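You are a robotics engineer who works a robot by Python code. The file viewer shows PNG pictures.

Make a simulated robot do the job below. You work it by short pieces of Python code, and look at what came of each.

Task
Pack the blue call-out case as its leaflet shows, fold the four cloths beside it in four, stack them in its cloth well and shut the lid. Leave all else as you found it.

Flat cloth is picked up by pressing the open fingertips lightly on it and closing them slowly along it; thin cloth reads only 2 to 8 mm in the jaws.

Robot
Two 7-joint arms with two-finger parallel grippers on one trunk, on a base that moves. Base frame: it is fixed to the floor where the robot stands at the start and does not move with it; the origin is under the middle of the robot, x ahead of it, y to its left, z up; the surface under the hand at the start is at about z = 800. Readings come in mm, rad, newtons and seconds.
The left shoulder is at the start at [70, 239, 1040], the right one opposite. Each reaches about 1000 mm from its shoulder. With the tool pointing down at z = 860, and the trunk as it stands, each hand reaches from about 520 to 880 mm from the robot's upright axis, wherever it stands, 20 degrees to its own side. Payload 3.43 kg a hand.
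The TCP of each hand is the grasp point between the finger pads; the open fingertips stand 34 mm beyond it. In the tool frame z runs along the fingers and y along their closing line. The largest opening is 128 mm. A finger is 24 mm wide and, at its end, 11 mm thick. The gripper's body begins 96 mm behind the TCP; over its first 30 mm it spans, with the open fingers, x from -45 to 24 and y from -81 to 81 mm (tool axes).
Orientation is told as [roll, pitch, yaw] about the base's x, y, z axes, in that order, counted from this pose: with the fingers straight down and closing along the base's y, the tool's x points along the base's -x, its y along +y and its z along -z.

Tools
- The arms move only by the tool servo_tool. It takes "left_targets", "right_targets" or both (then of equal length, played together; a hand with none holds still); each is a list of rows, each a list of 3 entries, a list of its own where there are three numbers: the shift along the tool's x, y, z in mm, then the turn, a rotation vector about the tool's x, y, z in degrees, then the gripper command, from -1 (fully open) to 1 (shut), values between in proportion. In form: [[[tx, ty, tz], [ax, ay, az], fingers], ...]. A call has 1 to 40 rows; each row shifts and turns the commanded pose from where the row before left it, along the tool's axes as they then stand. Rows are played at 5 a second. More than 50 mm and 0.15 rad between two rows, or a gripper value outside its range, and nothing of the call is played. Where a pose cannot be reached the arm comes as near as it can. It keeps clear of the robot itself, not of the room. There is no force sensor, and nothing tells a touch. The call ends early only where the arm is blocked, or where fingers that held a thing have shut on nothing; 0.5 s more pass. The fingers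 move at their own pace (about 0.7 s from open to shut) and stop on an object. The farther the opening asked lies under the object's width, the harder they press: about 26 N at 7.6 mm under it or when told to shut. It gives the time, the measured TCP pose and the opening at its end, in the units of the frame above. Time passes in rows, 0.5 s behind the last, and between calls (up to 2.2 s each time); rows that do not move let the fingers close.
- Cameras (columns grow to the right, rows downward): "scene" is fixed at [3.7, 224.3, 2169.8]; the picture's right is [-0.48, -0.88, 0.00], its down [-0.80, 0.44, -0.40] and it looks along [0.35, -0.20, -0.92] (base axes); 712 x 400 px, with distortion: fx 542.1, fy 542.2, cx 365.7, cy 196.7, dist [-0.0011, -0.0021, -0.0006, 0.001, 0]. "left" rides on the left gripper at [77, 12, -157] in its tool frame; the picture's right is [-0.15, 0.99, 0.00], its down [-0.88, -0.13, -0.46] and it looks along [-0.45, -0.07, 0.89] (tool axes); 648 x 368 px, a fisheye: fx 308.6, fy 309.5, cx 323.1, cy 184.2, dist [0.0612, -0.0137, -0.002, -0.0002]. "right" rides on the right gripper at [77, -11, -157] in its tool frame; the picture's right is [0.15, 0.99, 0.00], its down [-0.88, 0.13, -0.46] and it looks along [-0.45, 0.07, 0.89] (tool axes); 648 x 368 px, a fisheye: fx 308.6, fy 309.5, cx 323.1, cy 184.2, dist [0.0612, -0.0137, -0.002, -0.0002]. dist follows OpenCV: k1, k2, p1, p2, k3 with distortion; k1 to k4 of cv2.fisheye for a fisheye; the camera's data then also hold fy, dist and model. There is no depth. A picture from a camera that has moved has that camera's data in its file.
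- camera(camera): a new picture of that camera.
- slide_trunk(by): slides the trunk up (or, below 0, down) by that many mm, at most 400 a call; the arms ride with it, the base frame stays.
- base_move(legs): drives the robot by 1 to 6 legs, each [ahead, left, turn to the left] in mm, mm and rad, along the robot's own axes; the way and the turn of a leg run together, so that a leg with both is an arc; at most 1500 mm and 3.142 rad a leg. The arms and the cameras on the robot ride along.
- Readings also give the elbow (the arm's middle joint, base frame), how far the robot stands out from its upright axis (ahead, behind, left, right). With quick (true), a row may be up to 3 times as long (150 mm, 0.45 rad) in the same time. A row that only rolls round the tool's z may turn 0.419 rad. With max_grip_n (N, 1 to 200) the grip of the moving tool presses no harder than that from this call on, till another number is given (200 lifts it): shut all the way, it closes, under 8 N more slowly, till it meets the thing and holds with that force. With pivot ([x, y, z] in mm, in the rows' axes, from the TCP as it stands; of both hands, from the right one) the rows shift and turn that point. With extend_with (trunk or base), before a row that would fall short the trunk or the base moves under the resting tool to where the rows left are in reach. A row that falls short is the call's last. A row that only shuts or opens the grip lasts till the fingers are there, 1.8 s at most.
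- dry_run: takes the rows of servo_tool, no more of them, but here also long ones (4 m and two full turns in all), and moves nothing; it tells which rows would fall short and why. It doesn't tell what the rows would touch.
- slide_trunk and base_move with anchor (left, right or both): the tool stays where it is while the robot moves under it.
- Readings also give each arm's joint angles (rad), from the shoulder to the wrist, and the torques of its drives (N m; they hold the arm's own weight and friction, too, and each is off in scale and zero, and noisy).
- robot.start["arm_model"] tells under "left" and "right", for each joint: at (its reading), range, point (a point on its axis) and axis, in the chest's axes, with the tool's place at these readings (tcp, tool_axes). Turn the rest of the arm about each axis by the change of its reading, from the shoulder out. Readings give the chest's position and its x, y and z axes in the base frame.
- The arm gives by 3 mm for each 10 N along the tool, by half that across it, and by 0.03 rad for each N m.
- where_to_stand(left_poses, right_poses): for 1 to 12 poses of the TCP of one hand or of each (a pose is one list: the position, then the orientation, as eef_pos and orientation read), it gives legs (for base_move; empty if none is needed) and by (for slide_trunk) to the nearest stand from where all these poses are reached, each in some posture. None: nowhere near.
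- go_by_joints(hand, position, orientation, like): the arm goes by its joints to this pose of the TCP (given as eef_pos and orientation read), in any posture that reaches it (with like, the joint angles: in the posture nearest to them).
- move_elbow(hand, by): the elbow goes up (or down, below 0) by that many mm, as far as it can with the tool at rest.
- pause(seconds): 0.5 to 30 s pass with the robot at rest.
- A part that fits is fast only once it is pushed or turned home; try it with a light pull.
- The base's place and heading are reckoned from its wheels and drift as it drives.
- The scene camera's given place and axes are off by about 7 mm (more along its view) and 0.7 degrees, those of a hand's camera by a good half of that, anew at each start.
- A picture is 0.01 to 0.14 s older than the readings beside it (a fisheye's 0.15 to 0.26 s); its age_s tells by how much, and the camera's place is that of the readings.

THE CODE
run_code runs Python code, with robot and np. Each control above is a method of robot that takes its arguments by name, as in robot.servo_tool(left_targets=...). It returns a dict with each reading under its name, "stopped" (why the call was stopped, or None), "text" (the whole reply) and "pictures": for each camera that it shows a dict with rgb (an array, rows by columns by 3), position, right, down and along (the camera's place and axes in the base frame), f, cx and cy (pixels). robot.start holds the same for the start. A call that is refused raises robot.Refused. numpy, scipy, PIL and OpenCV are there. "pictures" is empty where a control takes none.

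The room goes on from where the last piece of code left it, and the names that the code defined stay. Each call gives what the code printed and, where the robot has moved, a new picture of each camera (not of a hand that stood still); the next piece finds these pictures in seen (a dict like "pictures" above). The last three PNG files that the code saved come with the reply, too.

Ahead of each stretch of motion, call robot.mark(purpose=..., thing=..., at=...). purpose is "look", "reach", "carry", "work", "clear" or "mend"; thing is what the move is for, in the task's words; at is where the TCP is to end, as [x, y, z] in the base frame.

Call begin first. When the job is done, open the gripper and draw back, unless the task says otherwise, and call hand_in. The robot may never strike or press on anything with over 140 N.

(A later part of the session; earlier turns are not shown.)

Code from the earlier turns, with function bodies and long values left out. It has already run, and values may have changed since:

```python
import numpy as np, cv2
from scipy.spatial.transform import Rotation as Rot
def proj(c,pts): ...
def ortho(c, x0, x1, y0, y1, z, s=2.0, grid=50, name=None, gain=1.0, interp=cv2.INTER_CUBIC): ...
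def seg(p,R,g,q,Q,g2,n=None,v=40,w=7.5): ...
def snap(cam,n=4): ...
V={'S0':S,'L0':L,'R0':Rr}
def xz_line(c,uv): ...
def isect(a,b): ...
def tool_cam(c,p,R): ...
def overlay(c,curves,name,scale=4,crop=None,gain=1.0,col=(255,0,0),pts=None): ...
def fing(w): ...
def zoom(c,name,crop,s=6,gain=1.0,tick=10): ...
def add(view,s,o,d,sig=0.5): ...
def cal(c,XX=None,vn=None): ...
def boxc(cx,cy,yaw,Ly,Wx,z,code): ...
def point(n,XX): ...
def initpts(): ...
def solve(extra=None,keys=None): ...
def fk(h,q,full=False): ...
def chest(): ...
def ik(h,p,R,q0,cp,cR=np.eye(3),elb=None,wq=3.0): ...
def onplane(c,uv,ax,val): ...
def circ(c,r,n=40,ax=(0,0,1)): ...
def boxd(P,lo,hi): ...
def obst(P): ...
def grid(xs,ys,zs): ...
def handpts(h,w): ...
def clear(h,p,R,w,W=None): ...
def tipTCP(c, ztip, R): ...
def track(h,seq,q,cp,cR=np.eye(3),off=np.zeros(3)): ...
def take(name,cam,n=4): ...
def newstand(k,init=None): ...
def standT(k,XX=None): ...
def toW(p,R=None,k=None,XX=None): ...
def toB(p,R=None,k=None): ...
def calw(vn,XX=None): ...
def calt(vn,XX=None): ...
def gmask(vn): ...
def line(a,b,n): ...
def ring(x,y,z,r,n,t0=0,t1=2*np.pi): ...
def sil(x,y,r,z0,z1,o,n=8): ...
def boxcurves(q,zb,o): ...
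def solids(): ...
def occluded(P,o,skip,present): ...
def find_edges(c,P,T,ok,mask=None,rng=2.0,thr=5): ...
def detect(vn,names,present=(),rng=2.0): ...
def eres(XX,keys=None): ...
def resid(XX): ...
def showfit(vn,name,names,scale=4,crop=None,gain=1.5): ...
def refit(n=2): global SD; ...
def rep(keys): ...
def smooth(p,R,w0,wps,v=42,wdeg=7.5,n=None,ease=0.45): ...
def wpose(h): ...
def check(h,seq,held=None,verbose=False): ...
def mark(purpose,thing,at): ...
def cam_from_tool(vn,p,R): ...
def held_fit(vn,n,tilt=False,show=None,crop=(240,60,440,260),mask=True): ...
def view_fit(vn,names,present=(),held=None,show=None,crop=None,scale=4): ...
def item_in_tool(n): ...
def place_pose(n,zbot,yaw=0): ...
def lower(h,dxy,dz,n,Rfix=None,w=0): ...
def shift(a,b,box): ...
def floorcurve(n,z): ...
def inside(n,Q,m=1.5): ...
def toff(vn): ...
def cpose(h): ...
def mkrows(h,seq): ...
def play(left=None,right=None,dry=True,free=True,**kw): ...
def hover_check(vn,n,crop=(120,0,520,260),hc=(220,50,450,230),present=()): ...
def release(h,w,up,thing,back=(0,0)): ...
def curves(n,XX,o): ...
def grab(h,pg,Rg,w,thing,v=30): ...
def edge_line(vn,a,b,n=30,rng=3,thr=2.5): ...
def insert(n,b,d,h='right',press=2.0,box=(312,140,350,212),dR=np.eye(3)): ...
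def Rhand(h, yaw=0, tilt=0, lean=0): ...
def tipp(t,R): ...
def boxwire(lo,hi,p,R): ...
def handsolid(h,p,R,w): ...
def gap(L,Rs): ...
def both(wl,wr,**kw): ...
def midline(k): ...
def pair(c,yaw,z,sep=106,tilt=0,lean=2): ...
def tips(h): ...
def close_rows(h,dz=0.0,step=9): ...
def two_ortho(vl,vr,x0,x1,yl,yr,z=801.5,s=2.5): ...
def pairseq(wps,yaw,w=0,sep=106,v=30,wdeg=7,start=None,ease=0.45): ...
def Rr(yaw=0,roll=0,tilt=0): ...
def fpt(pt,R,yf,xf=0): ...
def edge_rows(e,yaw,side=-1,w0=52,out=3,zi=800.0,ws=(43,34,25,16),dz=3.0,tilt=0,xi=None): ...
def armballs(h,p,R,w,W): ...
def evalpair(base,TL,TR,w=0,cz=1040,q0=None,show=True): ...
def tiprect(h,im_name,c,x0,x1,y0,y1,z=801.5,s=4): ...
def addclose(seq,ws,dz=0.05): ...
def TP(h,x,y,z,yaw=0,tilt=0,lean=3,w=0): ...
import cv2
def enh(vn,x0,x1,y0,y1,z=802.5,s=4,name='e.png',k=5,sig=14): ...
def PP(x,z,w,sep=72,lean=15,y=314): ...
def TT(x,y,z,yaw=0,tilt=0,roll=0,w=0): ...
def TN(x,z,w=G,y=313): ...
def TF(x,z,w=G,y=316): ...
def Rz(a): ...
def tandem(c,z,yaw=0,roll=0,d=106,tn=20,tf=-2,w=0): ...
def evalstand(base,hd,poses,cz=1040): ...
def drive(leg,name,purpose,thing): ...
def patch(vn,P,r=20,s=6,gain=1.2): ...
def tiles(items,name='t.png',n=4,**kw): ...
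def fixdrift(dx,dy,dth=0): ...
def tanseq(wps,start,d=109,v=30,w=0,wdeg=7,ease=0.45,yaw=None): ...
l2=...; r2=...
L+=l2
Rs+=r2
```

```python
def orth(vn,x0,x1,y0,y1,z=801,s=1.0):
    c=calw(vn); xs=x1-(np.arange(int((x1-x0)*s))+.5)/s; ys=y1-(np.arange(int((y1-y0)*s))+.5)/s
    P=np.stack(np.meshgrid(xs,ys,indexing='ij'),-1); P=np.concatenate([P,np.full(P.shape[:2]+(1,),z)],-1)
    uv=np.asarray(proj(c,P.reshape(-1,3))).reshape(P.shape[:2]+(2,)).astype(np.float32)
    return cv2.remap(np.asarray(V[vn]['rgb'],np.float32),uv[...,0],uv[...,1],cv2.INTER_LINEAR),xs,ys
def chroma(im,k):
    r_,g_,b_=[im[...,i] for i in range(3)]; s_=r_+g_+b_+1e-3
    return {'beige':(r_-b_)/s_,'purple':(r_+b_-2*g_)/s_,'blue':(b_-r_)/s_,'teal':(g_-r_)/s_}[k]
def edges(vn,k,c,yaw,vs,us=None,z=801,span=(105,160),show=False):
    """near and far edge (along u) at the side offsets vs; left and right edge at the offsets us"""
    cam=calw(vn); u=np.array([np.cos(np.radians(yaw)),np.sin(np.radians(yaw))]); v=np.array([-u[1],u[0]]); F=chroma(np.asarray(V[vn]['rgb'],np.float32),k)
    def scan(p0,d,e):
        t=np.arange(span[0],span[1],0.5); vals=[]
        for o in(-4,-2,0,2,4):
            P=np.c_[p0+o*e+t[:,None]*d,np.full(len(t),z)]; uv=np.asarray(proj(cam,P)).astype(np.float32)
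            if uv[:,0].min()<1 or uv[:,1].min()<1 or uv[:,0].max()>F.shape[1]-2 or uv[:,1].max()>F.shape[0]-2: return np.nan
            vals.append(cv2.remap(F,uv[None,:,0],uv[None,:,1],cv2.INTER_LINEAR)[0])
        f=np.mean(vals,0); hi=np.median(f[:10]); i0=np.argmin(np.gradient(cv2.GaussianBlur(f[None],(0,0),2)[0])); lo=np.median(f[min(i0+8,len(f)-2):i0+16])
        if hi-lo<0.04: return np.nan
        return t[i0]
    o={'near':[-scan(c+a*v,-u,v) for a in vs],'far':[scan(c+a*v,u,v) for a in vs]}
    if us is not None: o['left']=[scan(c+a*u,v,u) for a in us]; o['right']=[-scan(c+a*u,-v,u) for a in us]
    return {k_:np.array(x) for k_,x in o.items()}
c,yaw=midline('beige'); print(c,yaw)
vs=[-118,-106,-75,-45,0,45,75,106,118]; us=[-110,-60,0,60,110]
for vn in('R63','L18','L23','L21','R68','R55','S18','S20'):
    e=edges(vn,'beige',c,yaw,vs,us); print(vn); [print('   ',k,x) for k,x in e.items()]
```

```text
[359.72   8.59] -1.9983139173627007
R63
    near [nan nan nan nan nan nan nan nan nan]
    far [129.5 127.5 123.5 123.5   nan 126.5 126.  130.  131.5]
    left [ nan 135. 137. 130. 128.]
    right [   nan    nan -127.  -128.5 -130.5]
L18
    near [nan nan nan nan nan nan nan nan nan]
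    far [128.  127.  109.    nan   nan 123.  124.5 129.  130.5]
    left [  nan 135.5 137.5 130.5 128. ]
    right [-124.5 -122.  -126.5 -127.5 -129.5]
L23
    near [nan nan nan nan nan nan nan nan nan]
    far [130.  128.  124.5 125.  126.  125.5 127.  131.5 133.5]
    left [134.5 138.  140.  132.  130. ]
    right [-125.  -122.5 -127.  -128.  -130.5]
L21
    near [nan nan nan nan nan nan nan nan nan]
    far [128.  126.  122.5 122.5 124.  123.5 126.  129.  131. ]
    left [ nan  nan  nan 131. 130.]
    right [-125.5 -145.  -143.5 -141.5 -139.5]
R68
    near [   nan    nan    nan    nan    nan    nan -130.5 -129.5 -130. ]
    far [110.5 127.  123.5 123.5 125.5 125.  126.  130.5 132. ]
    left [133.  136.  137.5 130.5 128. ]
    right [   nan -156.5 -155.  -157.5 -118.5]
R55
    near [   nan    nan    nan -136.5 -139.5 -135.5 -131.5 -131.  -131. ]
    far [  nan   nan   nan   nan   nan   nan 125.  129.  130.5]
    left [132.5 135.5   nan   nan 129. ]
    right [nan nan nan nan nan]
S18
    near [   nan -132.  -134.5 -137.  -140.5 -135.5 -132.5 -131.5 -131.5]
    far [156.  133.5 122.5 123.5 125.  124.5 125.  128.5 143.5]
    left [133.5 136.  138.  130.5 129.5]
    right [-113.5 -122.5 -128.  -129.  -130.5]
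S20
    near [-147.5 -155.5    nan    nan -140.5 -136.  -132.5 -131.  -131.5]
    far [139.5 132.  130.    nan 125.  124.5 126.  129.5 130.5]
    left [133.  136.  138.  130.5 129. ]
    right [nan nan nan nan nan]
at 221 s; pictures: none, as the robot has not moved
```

```python
def uv_(yaw): u=np.array([np.cos(np.radians(yaw)),np.sin(np.radians(yaw))]); return u,np.array([-u[1],u[0]])
u,v=uv_(yaw); pc=c-11*u+5.7*v; print(pc)
T=pair(pc,yaw,818,110); T2=pair(pc,yaw,850,112)
wl=[TT(305,-90,905,15,12,0,50),TP('left',335,70,880,-35,3,4,w=62),T2['left']+(62,),T['left']+(62,)]
wr=[TT(402,-190,908,-8,-1,0,45),TP('right',372,-125,888,38,0,1,w=62),T2['right']+(62,),T['right']+(62,)]
L,Rs=both(wl,wr)
gs=[round(gap(L[i:i+1],Rs[i:i+1])) for i in range(len(L))]; print(len(L),gs); check('left',L); check('right',Rs)
print(robot.dry_run(left_targets=mkrows('left',L),right_targets=mkrows('right',Rs))['text'][:300])
```

```text
[348.93  14.67]
15 [21, 11, 11, 14, 16, 27, 49, 60, 53, 45, 40, 39, 39, 37, 35]
left clear {'lid': 180, 'shelf': 207, 'wall': 504, 'leaf': 281, 'rim': 49} ikerr 0.0 end q [ 2.12  0.71 -2.18  2.01 -1.26  1.17 -0.49] elbow [ 189.  402. 1200.]
right clear {'lid': 72, 'shelf': 112, 'wall': 192, 'leaf': 299, 'rim': 32} ikerr 0.0 end q [ 1.99  0.27 -1.96  1.86 -1.24  1.18 -0.09] elbow [ 272. -423. 1195.]
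every row is in reach
at 221 s; pictures: scene
```

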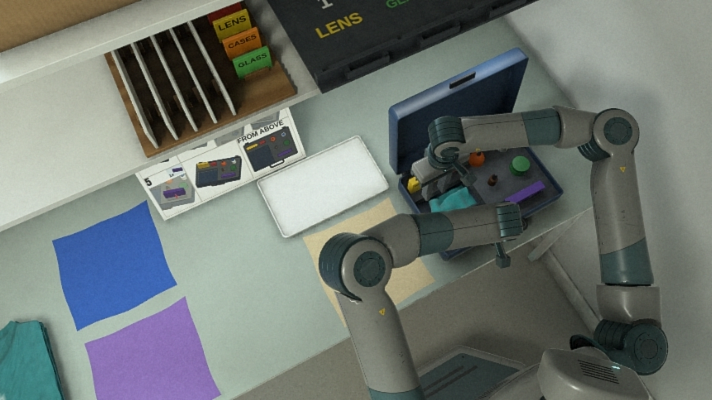

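```python
wl=[TT(292,-95,905,4,20,0,50),TP('left',325,65,882,-42,8,5,w=62),T2['left']+(62,),T['left']+(62,)]
wr=[TT(408,-192,908,-4,-2,0,45),TP('right',378,-130,890,42,0,1,w=62),T2['right']+(62,),T['right']+(62,)]
L,Rs=both(wl,wr)
gs=[round(gap(L[i:i+1],Rs[i:i+1])) for i in range(len(L))]; print(len(L),gs); check('left',L); check('right',Rs)
assert min(gs)>18
mark('reach','beige cloth',Rs[-1][0])
r=play(left=L,right=Rs)
take('R69','right',4);take('L24','left',4);take('S27','scene')
for vn in('R69','L24'):
    e=edges(vn,'beige',c,yaw,vs,[-60,-11,60]); print(vn); [print('   ',k,x) for k,x in e.items()]
ortho(calw('S27'),200,520,-370,160,803,s=2,grid=25,name='o1.png',gain=1.3)
```

```text
18 [38, 37, 32, 26, 27, 37, 42, 44, 56, 70, 78, 64, 53, 45, 40, 39, 36, 35]
left clear {'lid': 213, 'shelf': 220, 'wall': 505, 'leaf': 281, 'rim': 48} ikerr 0.0 end q [ 2.12  0.71 -2.17  2.01 -1.26  1.18 -0.49] elbow [ 190.  403. 1198.]
right clear {'lid': 65, 'shelf': 105, 'wall': 197, 'leaf': 299, 'rim': 32} ikerr 0.0 end q [ 1.99  0.27 -1.96  1.86 -1.24  1.18 -0.09] elbow [ 271. -422. 1196.]
left t 225.5 stopped None at [353.24 125.17 851.5 ] err [ 0.43 -0.62 -0.48] rot err [-0.12 -0.11 -0.06] w 60.6 elbow [186.0, 402.0, 1203.0] q [2.119, 0.705, -2.178, 2.014, -1.269, 1.168, -0.48]
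right t 225.5 stopped None at [345.18 -96.86 851.7 ] err [ 0.13 -0.41 -0.28] rot err [-0.22  0.12 -0.08] w 61.6 elbow [267.0, -422.0, 1200.0] q [1.991, 0.274, -1.972, 1.861, -1.237, 1.175, -0.096]
R69
    near [-131.5 -131.5 -132.  -135.     nan    nan    nan    nan    nan]
    far [130.  128.  124.  124.  125.5   nan   nan   nan   nan]
    left [nan nan nan]
    right [-111.  -125.5 -118. ]
L24
    near [   nan    nan    nan    nan    nan -134.  -130.  -129.5 -129.5]
    far [  nan   nan   nan   nan 126.  125.  126.5 130.5 132.5]
    left [128.5 136.5 129.5]
    right [nan nan nan]
at 225 s; pictures: scene, right, left, o1.png
```

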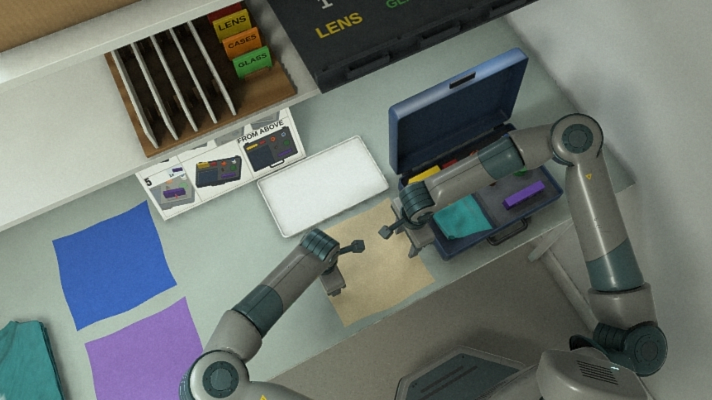

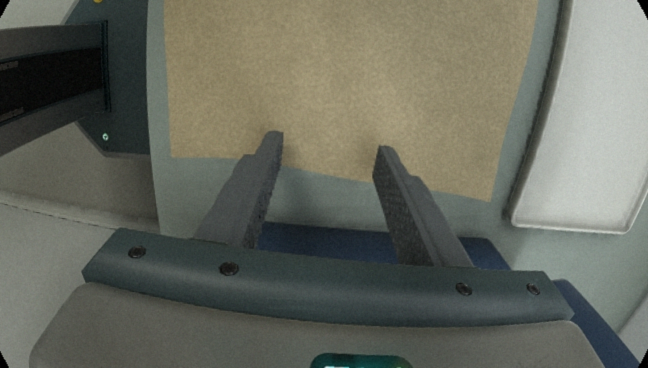

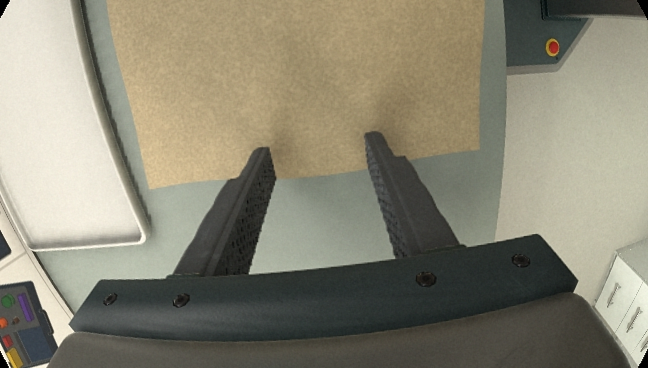

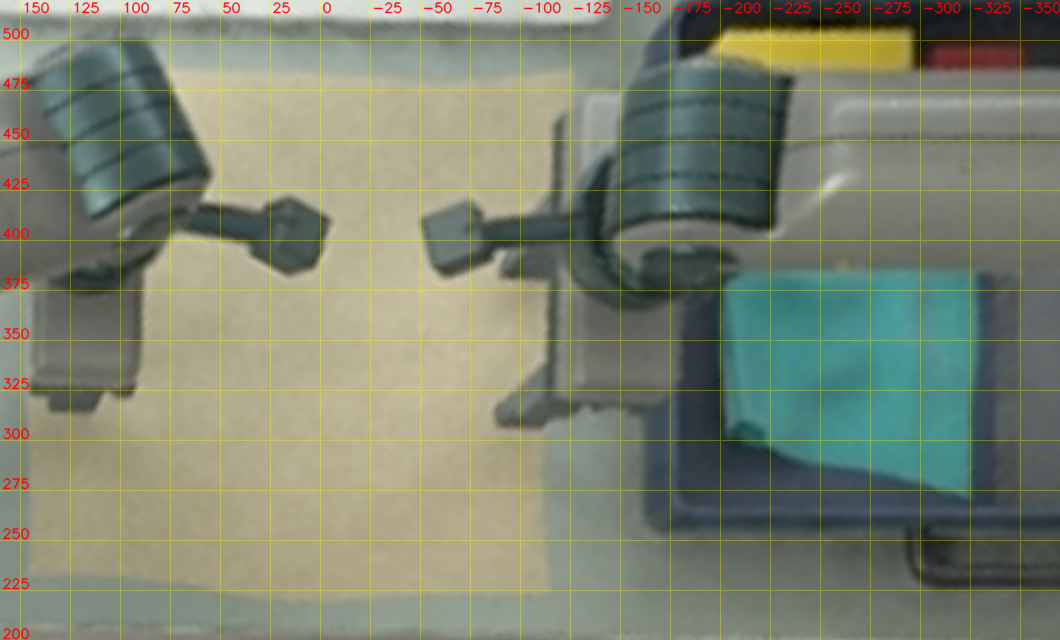

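```python
def pinch1(pc,yaw,sep=110,w0=62):
    L,Rs=pairseq([(pc,806,0,w0),(pc,800.2,0,w0)],yaw,sep=sep,start=(pc,818,0,w0),v=11)
    u,v=uv_(yaw)
    for i,w in enumerate((w0-8,w0-16,w0-24,w0-32,w0-40,14,0)):
        T=pair(pc,yaw,799.7-0.12*i,sep+0.2*(-1)**i); L.append(T['left']+(w,)); Rs.append(T['right']+(w,))
    T=pair(pc,yaw,799.7-0.12*i,sep+0.2*(-1)**i); L.append(T['left']+(0,)); Rs.append(T['right']+(0,))
    return L,Rs
pc=c-10.3*u+5.7*v
L,Rs=pinch1(pc,yaw)
mark('reach','beige cloth',Rs[-1][0])
r=play(left=L,right=Rs,free=False)
assert 1<r['left_width']<11 and 1<r['right_width']<11
def liftseq(pc,yaw,wps,yaw1,sep=110,v=30,z0=800,tilt0=0):
    """wps (x,y,z,tilt[,w]); the bar turns from yaw to yaw1 on the way"""
    f=lambda q,a:(np.array(q[:3],float),Rot.from_euler('yz',[-q[3],a],degrees=True).as_matrix(),q[4] if len(q)>4 else 0)
    n=len(wps); sq=smooth(*f((pc[0],pc[1],z0,tilt0),yaw),[f(q,yaw+(yaw1-yaw)*min(1,(i+1)/max(1,n-1))) for i,q in enumerate(wps)],v=v,wdeg=7); L=[];Rs=[]
    for p,R,w in sq:
        e=Rot.from_matrix(R).as_euler('yzx',degrees=True); T=pair(p[:2],e[1],p[2],sep,-e[0]); L.append(T['left']+(w,)); Rs.append(T['right']+(w,))
    return L,Rs
L,Rs=liftseq(pc,yaw,[(pc[0]-2,pc[1]+1,835,0),(pc[0]-12,pc[1]+12,900,0),(315,62,940,0),(302,80,942,0)],0)
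print(len(L),gap(L,Rs)); check('left',L); check('right',Rs)
mark('work','beige cloth',Rs[-1][0])
r=play(left=L,right=Rs)
take('R70','right',4);take('L25','left',4);take('S28','scene')
zoom(V['S28'],'z2.png',(270,190,440,340),s=6,gain=1.3)
```

```text
left t 234.7 stopped None at [352.84 124.77 835.3 ] err [-0.68 -1.19  2.34] rot err [ 0.23  0.11 -0.18] w 3.1 elbow [192.0, 398.0, 1198.0] q [2.101, 0.691, -2.204, 2.012, -1.288, 1.14, -0.475]
right t 234.7 stopped None at [345.58 -96.16 835.5 ] err [-0.17  0.52  2.54] rot err [0.12 0.11 0.03] w 2.1 elbow [271.0, -421.0, 1188.0] q [1.965, 0.272, -1.983, 1.861, -1.265, 1.154, -0.091]
8 35.10322902354938
left clear {'lid': 257, 'shelf': 220, 'wall': 783, 'leaf': 307, 'rim': 244} ikerr 0.0 end q [ 2.39  0.89 -2.14  2.06 -1.08  1.43 -0.57] elbow [  98.  462. 1236.]
right clear {'lid': 111, 'shelf': 184, 'wall': 272, 'leaf': 323, 'rim': 52} ikerr 0.0 end q [ 2.15  0.17 -1.8   1.78 -1.02  1.32 -0.09] elbow [ 242. -373. 1267.]
left t 236.8 stopped None at [302.68 190.98 976.1 ] err [ 0.68 -0.21  0.12] rot err [-0.18  0.11 -0.06] w 2.1 elbow [95.0, 462.0, 1239.0] q [2.386, 0.894, -2.135, 2.065, -1.075, 1.422, -0.571]
right t 236.8 stopped None at [301.93 -31.73 976.  ] err [-0.07 -0.54  0.02] rot err [ 0.01  0.23 -0.3 ] w 2.1 elbow [239.0, -375.0, 1268.0] q [2.152, 0.169, -1.799, 1.782, -1.021, 1.321, -0.086]
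at 238 s; pictures: scene, right, left, z2.png
```

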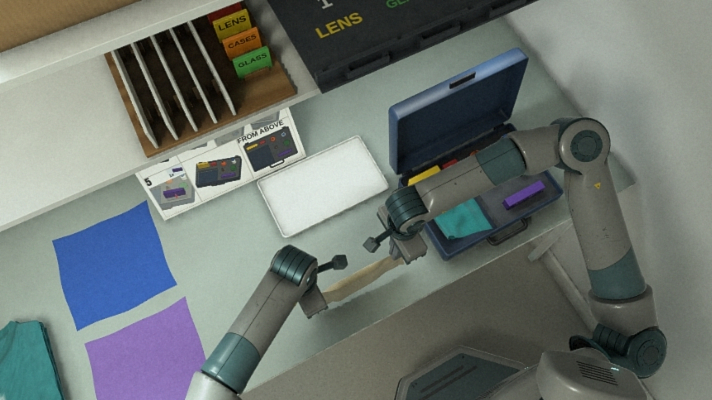

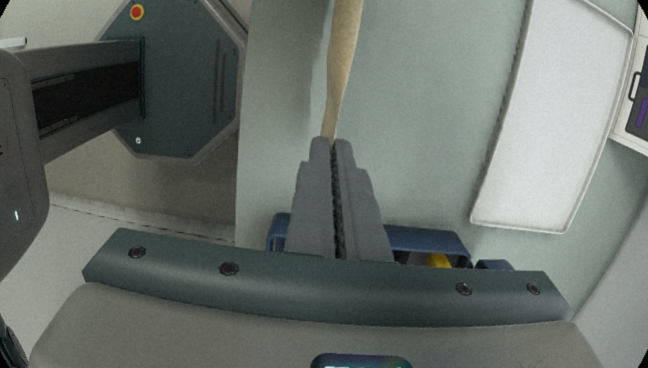

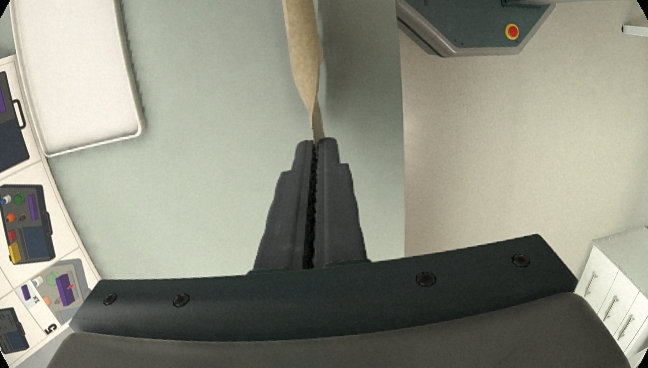

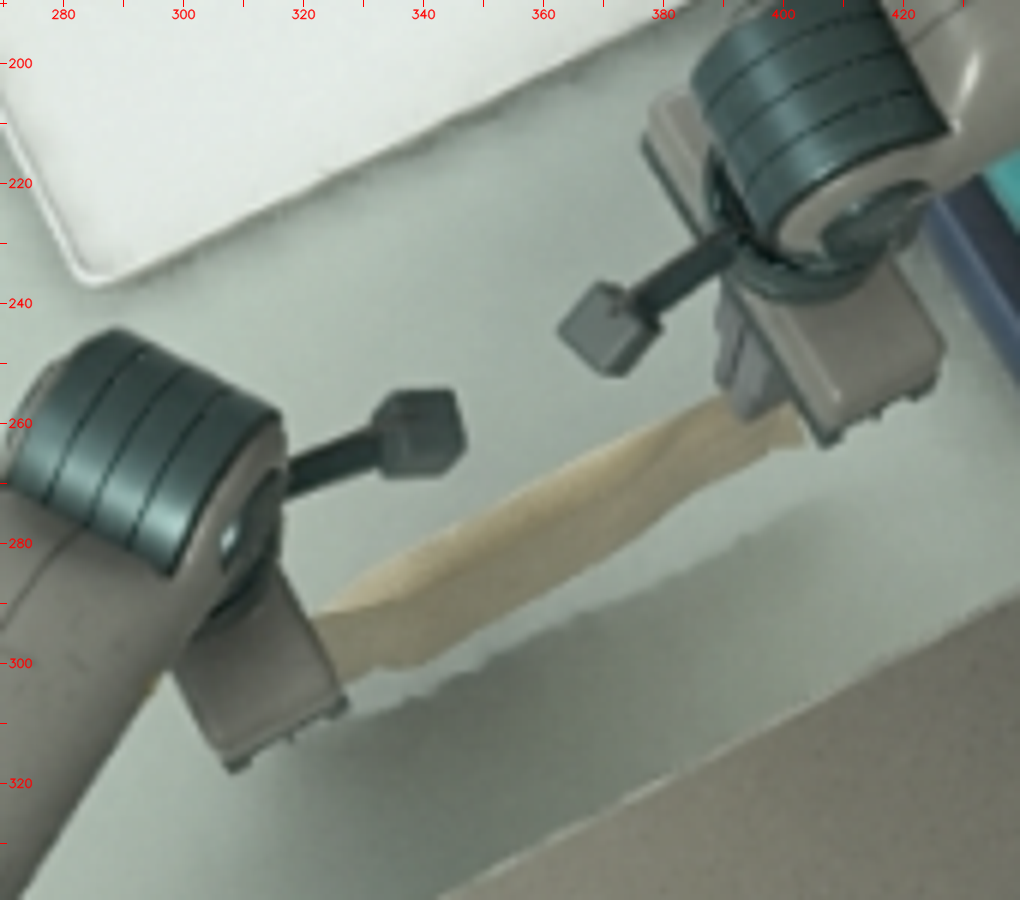

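```python
def lay1(xb,y,z0=942,sep=110):
    L,Rs=pairseq([((xb+22,y),924,-2),((xb+68,y),877,-12),((xb+116,y),831,-23),((xb+144,y),812,-27)],0,sep=sep,start=((xb,y),z0,0),v=26)
    return L,Rs
def rel1(xb,y,sep=110):
    T=pair((xb+145,y),0,813,sep,-27); L=[T['left']+(20,)]; Rs=[T['right']+(20,)]
    l,r_=pairseq([((xb+166,y),817,-24,26),((xb+172,y),845,-12,45)],0,sep=sep,start=((xb+145,y),813,-27,20),v=24,ease=0.2)
    return L+l,Rs+r_
L,Rs=lay1(302,80); l2,r2=rel1(302,80)
print(len(L),gap(L+l2,Rs+r2)); check('left',L+l2); check('right',Rs+r2)
print(robot.dry_run(left_targets=mkrows('left',L+l2),right_targets=mkrows('right',Rs+r2))['text'][:300])
```

```text
9 35.103229023549375
left clear {'lid': 258, 'shelf': 98, 'wall': 841, 'leaf': 168, 'rim': 288} ikerr 0.0 end q [ 1.98  0.57 -2.15  1.3  -1.    1.51 -1.  ] elbow [ 239.  354. 1170.]
right clear {'lid': 23, 'shelf': 84, 'wall': 323, 'leaf': 170, 'rim': 105} ikerr 0.0 end q [ 1.82 -0.02 -1.88  0.95 -1.    1.56 -0.66] elbow [ 299. -292. 1133.]
every row is in reach
at 238 s; pictures: scene
```

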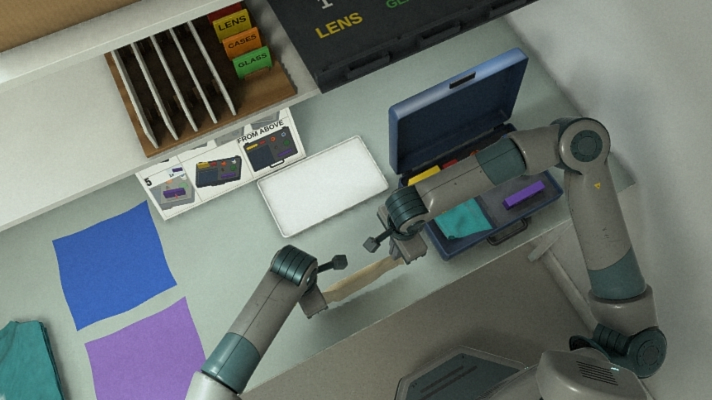

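```python
def lay1(xb,y,z0=942,sep=110,t=-21):
    return pairseq([((xb+22,y),924,-2),((xb+68,y),877,t*0.45),((xb+116,y),831,t*0.85),((xb+143,y),811,t)],0,sep=sep,start=((xb,y),z0,0),v=26)
def rel1(xb,y,sep=110,t=-21):
    T=pair((xb+144,y),0,812,sep,t); L=[T['left']+(20,)]; Rs=[T['right']+(20,)]
    l,r_=pairseq([((xb+166,y),815,t*0.8,26),((xb+174,y),826,t*0.5,36)],0,sep=sep,start=((xb+144,y),812,t,20),v=22,ease=0.05)
    return L+l,Rs+r_
def totandem(sl,sr,xn,xf,y,z=832,G=80):
    wl=[TP('left',xn+75,y+108,856,-12,0,6,w=60),TP('left',xn+12,y+76,856,-38,11,12,w=G),TT(xn-17,y+25,848,22,23,0,G),TT(xn,y,z,0,20,0,G)]
    wr=[TP('right',xf+18,y-104,858,12,-4,6,w=60),TP('right',xf+4,y-72,858,38,-2,9,w=G),TT(xf+12,y-24,848,-18,-4,0,G),TT(xf,y,z,0,-2,0,G)]
    L=smooth(*sl,wl); Rs=smooth(*sr,wr); n=max(len(L),len(Rs))
    return smooth(*sl,wl,n=n),smooth(*sr,wr,n=n)
L,Rs=lay1(302,80); l2,r2=rel1(302,80); l3,r3=totandem(l2[-1],r2[-1],337,452,80)
LL=L+l2+l3;RR_=Rs+r2+r3
gs=[round(gap(LL[i:i+1],RR_[i:i+1])) for i in range(len(LL))]; print(len(LL),gs); check('left',LL); check('right',RR_)
print(robot.dry_run(left_targets=mkrows('left',LL),right_targets=mkrows('right',RR_))['text'][:300])
```

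```text
30 [35, 35, 35, 35, 35, 35, 35, 35, 35, 35, 35, 35, 35, 41, 60, 87, 109, 107, 100, 89, 77, 62, 45, 39, 46, 61, 64, 55, 46, 41]
left clear {'lid': 253, 'shelf': 116, 'wall': 756, 'leaf': 184, 'rim': 184} ikerr 0.0 end q [ 2.12  0.66 -2.09  2.34 -1.73  1.18 -1.47] elbow [ 199.  386. 1210.]
right clear {'lid': 27, 'shelf': 82, 'wall': 323, 'leaf': 186, 'rim': 107} ikerr 0.0 end q [ 1.77 -0.2  -1.75  0.96 -1.25  1.52 -2.01] elbow [ 289. -216. 1115.]
every row is in reach
at 238 s; pictures: scene
```

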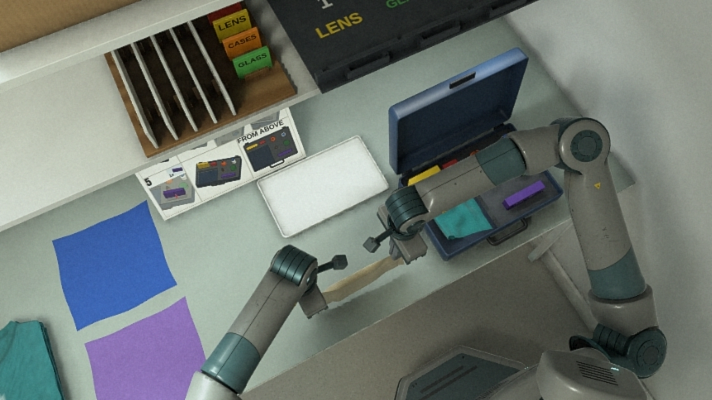

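```python
def lay1(xb,y,z0=942,sep=110,t=-21,x0=None):
    return pairseq([((xb+22,y),924,-2),((xb+68,y),877,t*0.45),((xb+116,y),831,t*0.85),((xb+143,y),811,t)],0,sep=sep,start=((xb if x0 is None else x0,y),z0,0),v=26)
L,Rs=lay1(292,80,x0=302); l2,r2=rel1(292,80); l3,r3=totandem(l2[-1],r2[-1],328,442,80)
LL=L+l2+l3;RR_=Rs+r2+r3
gs=[round(gap(LL[i:i+1],RR_[i:i+1])) for i in range(len(LL))]; print(len(LL),min(gs)); check('left',LL); m=check('right',RR_)
assert min(gs)>20 and m['lid']>28
mark('work','beige cloth',(Rs+r2)[-1][0])
r=play(left=L+l2,right=Rs+r2)
mark('reach','beige cloth',r3[-1][0])
r=play(left=l3,right=r3)
take('R71','right',6);take('L26','left',8);take('S29','scene')
ortho(calw('L26'),280,480,-70,230,802,s=3.4,grid=25,name='o1.png',gain=1.2)
ortho(calw('R71'),280,480,-70,230,802,s=3.4,grid=25,name='o2.png',gain=1.2)
```

```text
30 35
left clear {'lid': 258, 'shelf': 121, 'wall': 756, 'leaf': 193, 'rim': 184} ikerr 0.0 end q [ 2.13  0.66 -2.09  2.36 -1.74  1.19 -1.45] elbow [ 198.  387. 1212.]
right clear {'lid': 30, 'shelf': 87, 'wall': 323, 'leaf': 194, 'rim': 104} ikerr 0.0 end q [ 1.78 -0.19 -1.75  1.01 -1.25  1.51 -1.97] elbow [ 290. -223. 1117.]
left t 242.1 stopped None at [471.88 191.22 859.  ] err [-0.31  0.03 -0.41] rot err [-0.21 -0.08  0.04] w 36.3 elbow [228.0, 364.0, 1170.0] q [1.984, 0.602, -2.164, 1.389, -1.026, 1.431, -0.96]
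right t 242.1 stopped None at [472.63 -30.48 859.4 ] err [ 0.44  0.71 -0.01] rot err [-0.08 -0.02  0.17] w 35.5 elbow [297.0, -306.0, 1132.0] q [1.815, 0.003, -1.89, 1.052, -1.031, 1.497, -0.611]
left t 246.2 stopped None at [315.71  79.63 864.  ] err [-0.66 -0.37  0.05] rot err [-0.11  0.12  0.18] w 79.3 elbow [191.0, 381.0, 1222.0] q [2.154, 0.649, -2.115, 2.365, -1.731, 1.161, -1.438]
right t 246.2 stopped None at [444.41  79.51 866.  ] err [ 1.22 -0.49  0.02] rot err [ 0.11 -0.11  0.1 ] w 80.8 elbow [287.0, -225.0, 1118.0] q [1.777, -0.183, -1.74, 1.019, -1.262, 1.513, -1.972]
at 246 s; pictures: scene, right, left, o1.png, o2.png
```

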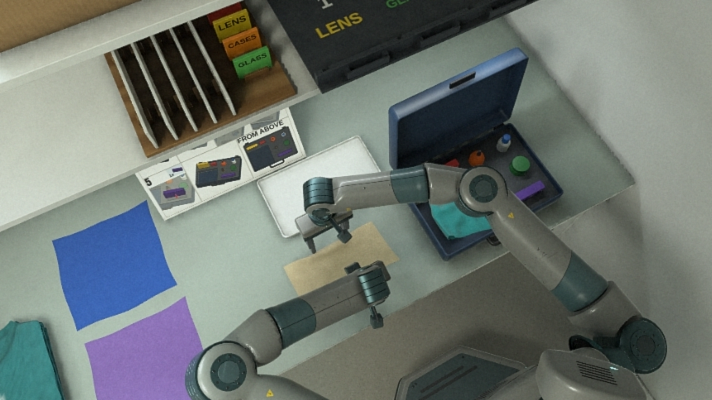

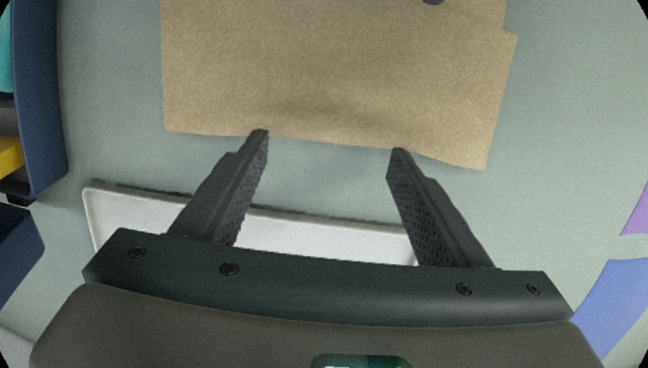

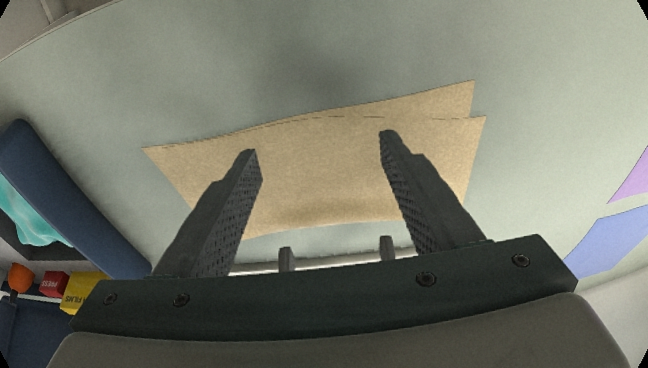

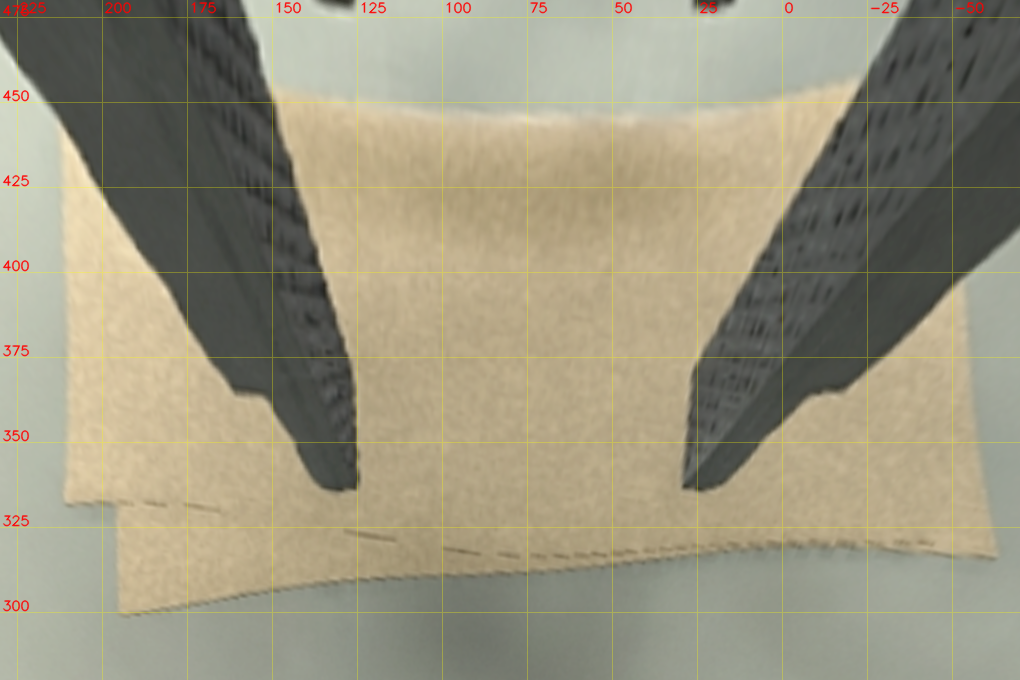

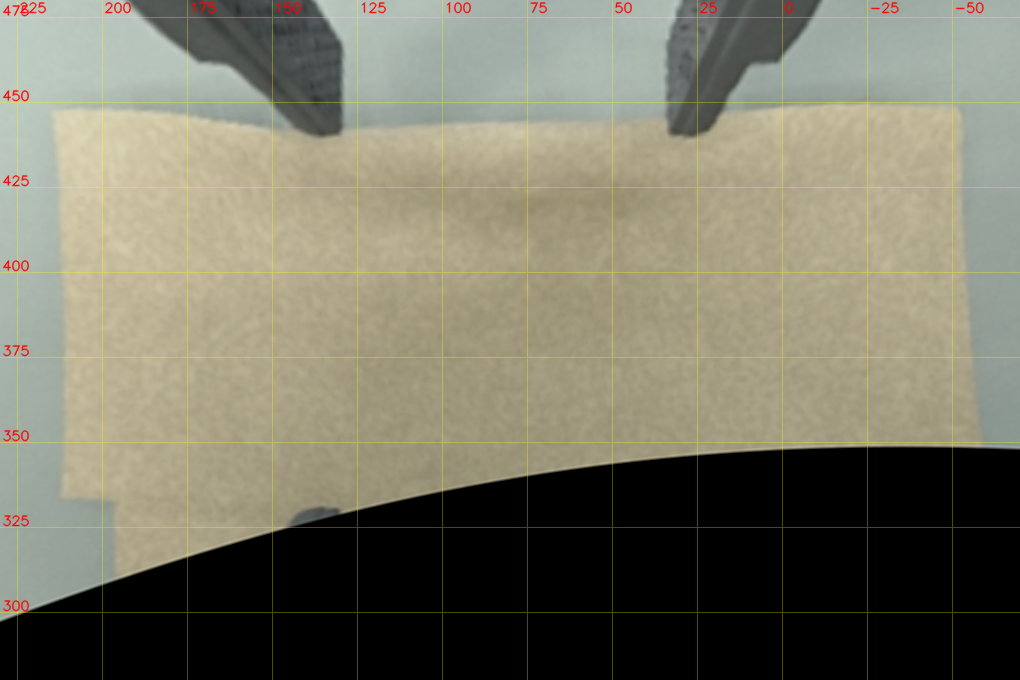

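```python
P0=np.array([445,80.])
def rotpt(q,a,t=(0,0)): return P0+Rz(a)[:2,:2]@(np.asarray(q,float)-P0)+t
N0=(344,80);F0=(429,80)
L,Rs=both([TT(340,80,815,0,24,0,118),TT(344,80,809,0,24,0,120),TT(344,80,805.5,0,24,0,120)],[TT(432,80,815,0,-3,0,118),TT(429,80,806,0,-3,0,120),TT(429,80,801,0,-3,0,120)],v=12)
for k in(0.25,0.6,0.9,1.0):
    a=6.5*k; L.append(TT(*rotpt(N0,a,(2*k,0)),805.5,a,24,0,120)); Rs.append(TT(*rotpt(F0,a,(2*k,0)),801,a,-3,0,120))
l2=smooth(*L[-1],[TT(*rotpt(N0,6.5,(1,0)),813,6.5,23,0,118),TT(327,68,816,6,20,0,80)],v=9)
r2=smooth(*Rs[-1],[TT(*rotpt(F0,6.5,(3,0)),813,6.5,-3,0,118),TT(437,80,816,6,-2,0,80)],v=9,n=len(l2))
L+=l2;Rs+=r2
gs=[round(gap(L[i:i+1],Rs[i:i+1])) for i in range(len(L))]; print(len(L),gs); check('left',L); m=check('right',Rs)
assert min(gs)>17
mark('mend','beige cloth',Rs[-1][0])
r=play(left=L,right=Rs)
take('R72','right',6);take('L27','left',8)
ortho(calw('L27'),280,480,-70,230,802,s=3.4,grid=25,name='o1.png',gain=1.2)
ortho(calw('R72'),280,480,-70,230,802,s=3.4,grid=25,name='o2.png',gain=1.2)
```

```text
12 [40, 36, 27, 27, 27, 27, 27, 27, 25, 28, 34, 37]
left clear {'lid': 220, 'shelf': 313, 'wall': 734, 'leaf': 303, 'rim': 148} ikerr 0.0 end q [ 2.1   0.59 -2.1   2.35 -1.76  1.2  -1.28] elbow [ 217.  360. 1210.]
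right clear {'lid': 123, 'shelf': 146, 'wall': 363, 'leaf': 224, 'rim': 161} ikerr 0.0 end q [ 1.75 -0.18 -1.74  1.05 -1.28  1.5  -2.05] elbow [ 293. -225. 1107.]
left t 249.2 stopped None at [315.26  67.02 848.1 ] err [-0.18  0.24  0.15] rot err [-0.    0.    0.23] w 80.2 elbow [212.0, 358.0, 1215.0] q [2.105, 0.585, -2.107, 2.356, -1.766, 1.197, -1.267]
right t 249.2 stopped None at [438.81  80.59 849.3 ] err [ 0.63  0.47 -0.68] rot err [-0.17 -0.01 -0.28] w 80.0 elbow [288.0, -225.0, 1112.0] q [1.761, -0.183, -1.759, 1.042, -1.269, 1.492, -2.051]
at 249 s; pictures: scene, right, left, o1.png, o2.png
```

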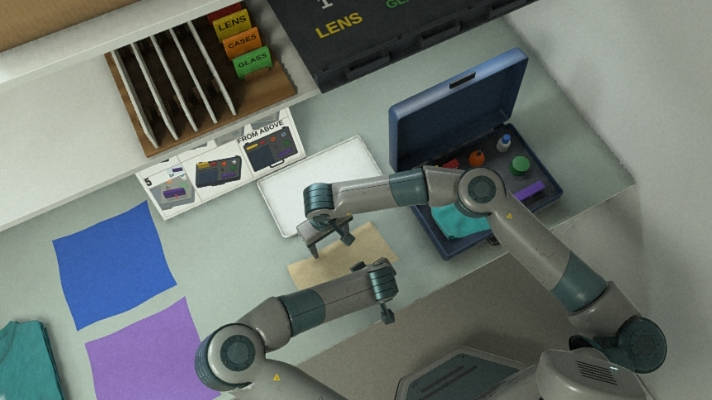

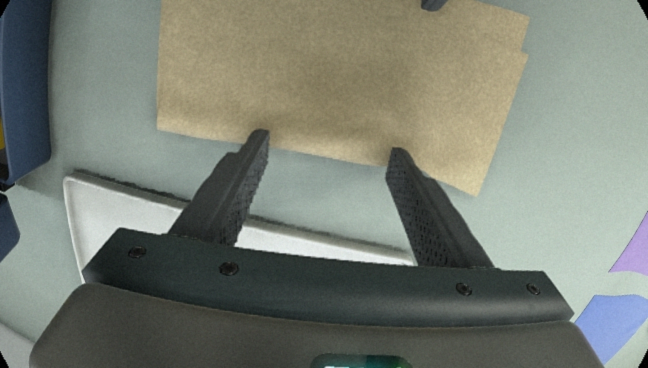

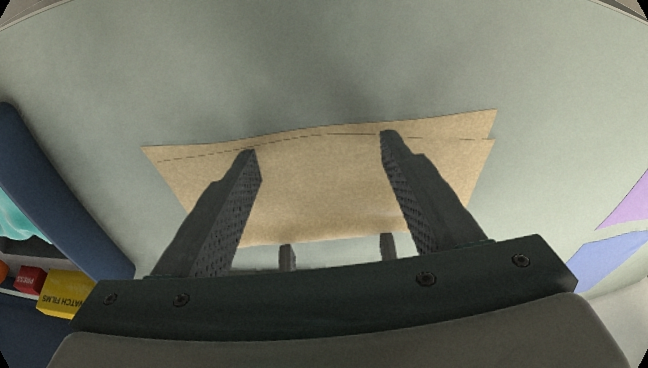

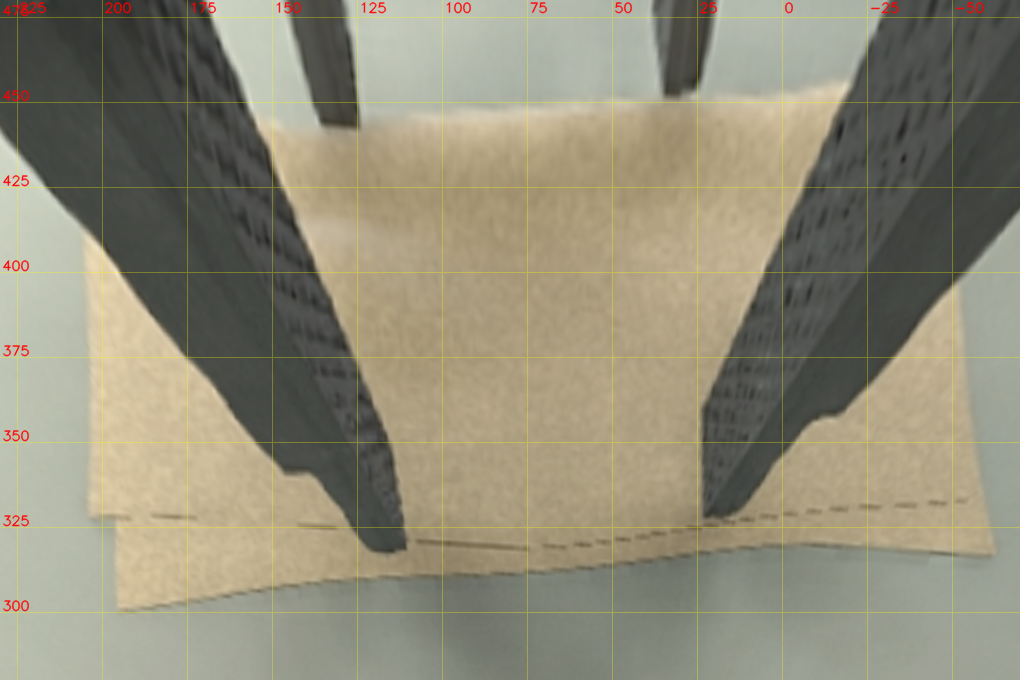

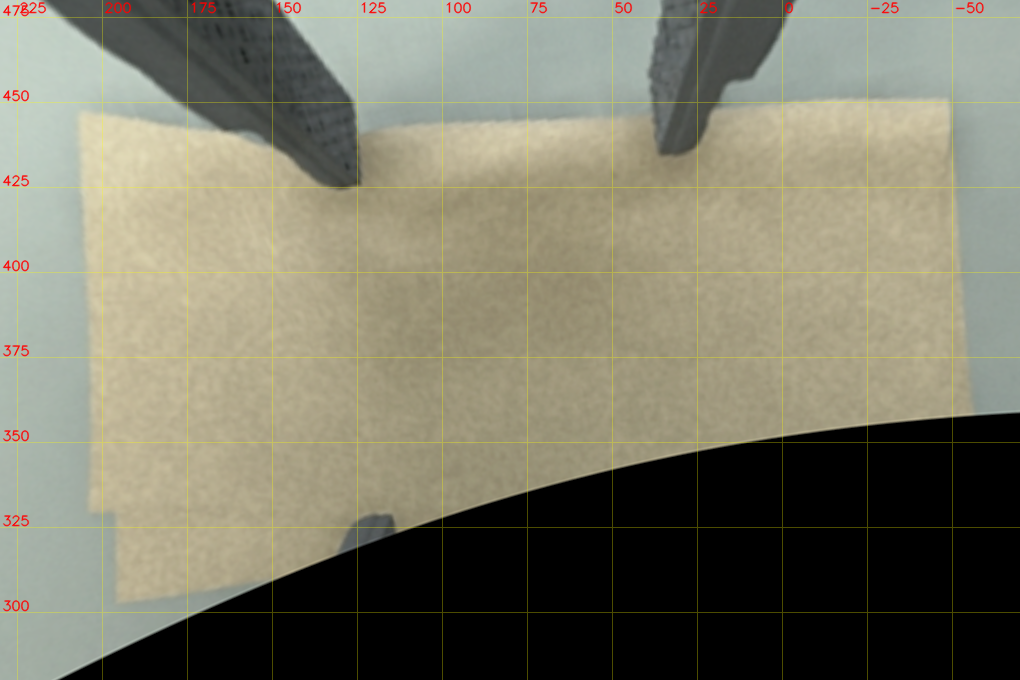

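```python
def pinch2(N,F,yn,yf,G=80):
    un=uv_(yn)[0];uf=uv_(yf)[0]
    L=[TT(*N,810,yn,20,0,G),TT(*N,805.5,yn,20,0,G),TT(*N,803.0,yn,20,0,G)];Rs=[TT(*F,808,yf,-2,0,G),TT(*F,802,yf,-2,0,G),TT(*F,799.3,yf,-2,0,G)]
    for i,w in enumerate((72,64,56,48,40,32,24,16)):
        L.append(TT(*(np.asarray(N)+0.25*(-1)**i*un),802.9-0.05*i,yn,20,0,w)); Rs.append(TT(*(np.asarray(F)+0.25*(-1)**i*uf),799.2-0.05*i,yf,-2,0,w))
    return L,Rs
N=(329.5,68);F=(436.5,79)
L,Rs=pinch2(N,F,4.8,4.2)
mark('work','beige cloth',Rs[-1][0])
r=play(left=L,right=Rs,free=False)
take('R73','right',6);take('L28','left',8)
ortho(calw('L28'),280,480,-70,230,802,s=3.4,grid=25,name='o1.png',gain=1.2)
ortho(calw('R73'),280,480,-70,230,802,s=3.4,grid=25,name='o2.png',gain=1.2)
```

```text
left t 253.5 stopped None at [317.86  66.93 837.  ] err [ 0.19 -0.07  2.5 ] rot err [ 0.01 -0.11 -0.06] w 14.8 elbow [216.0, 359.0, 1205.0] q [2.075, 0.59, -2.114, 2.351, -1.805, 1.189, -1.288]
right t 253.5 stopped None at [437.91  79.19 835.3 ] err [0.48 0.12 2.47] rot err [-0.23 -0.01  0.15] w 15.9 elbow [290.0, -227.0, 1104.0] q [1.742, -0.18, -1.772, 1.052, -1.283, 1.473, -2.023]
at 253 s; pictures: scene, right, left, o1.png, o2.png
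```

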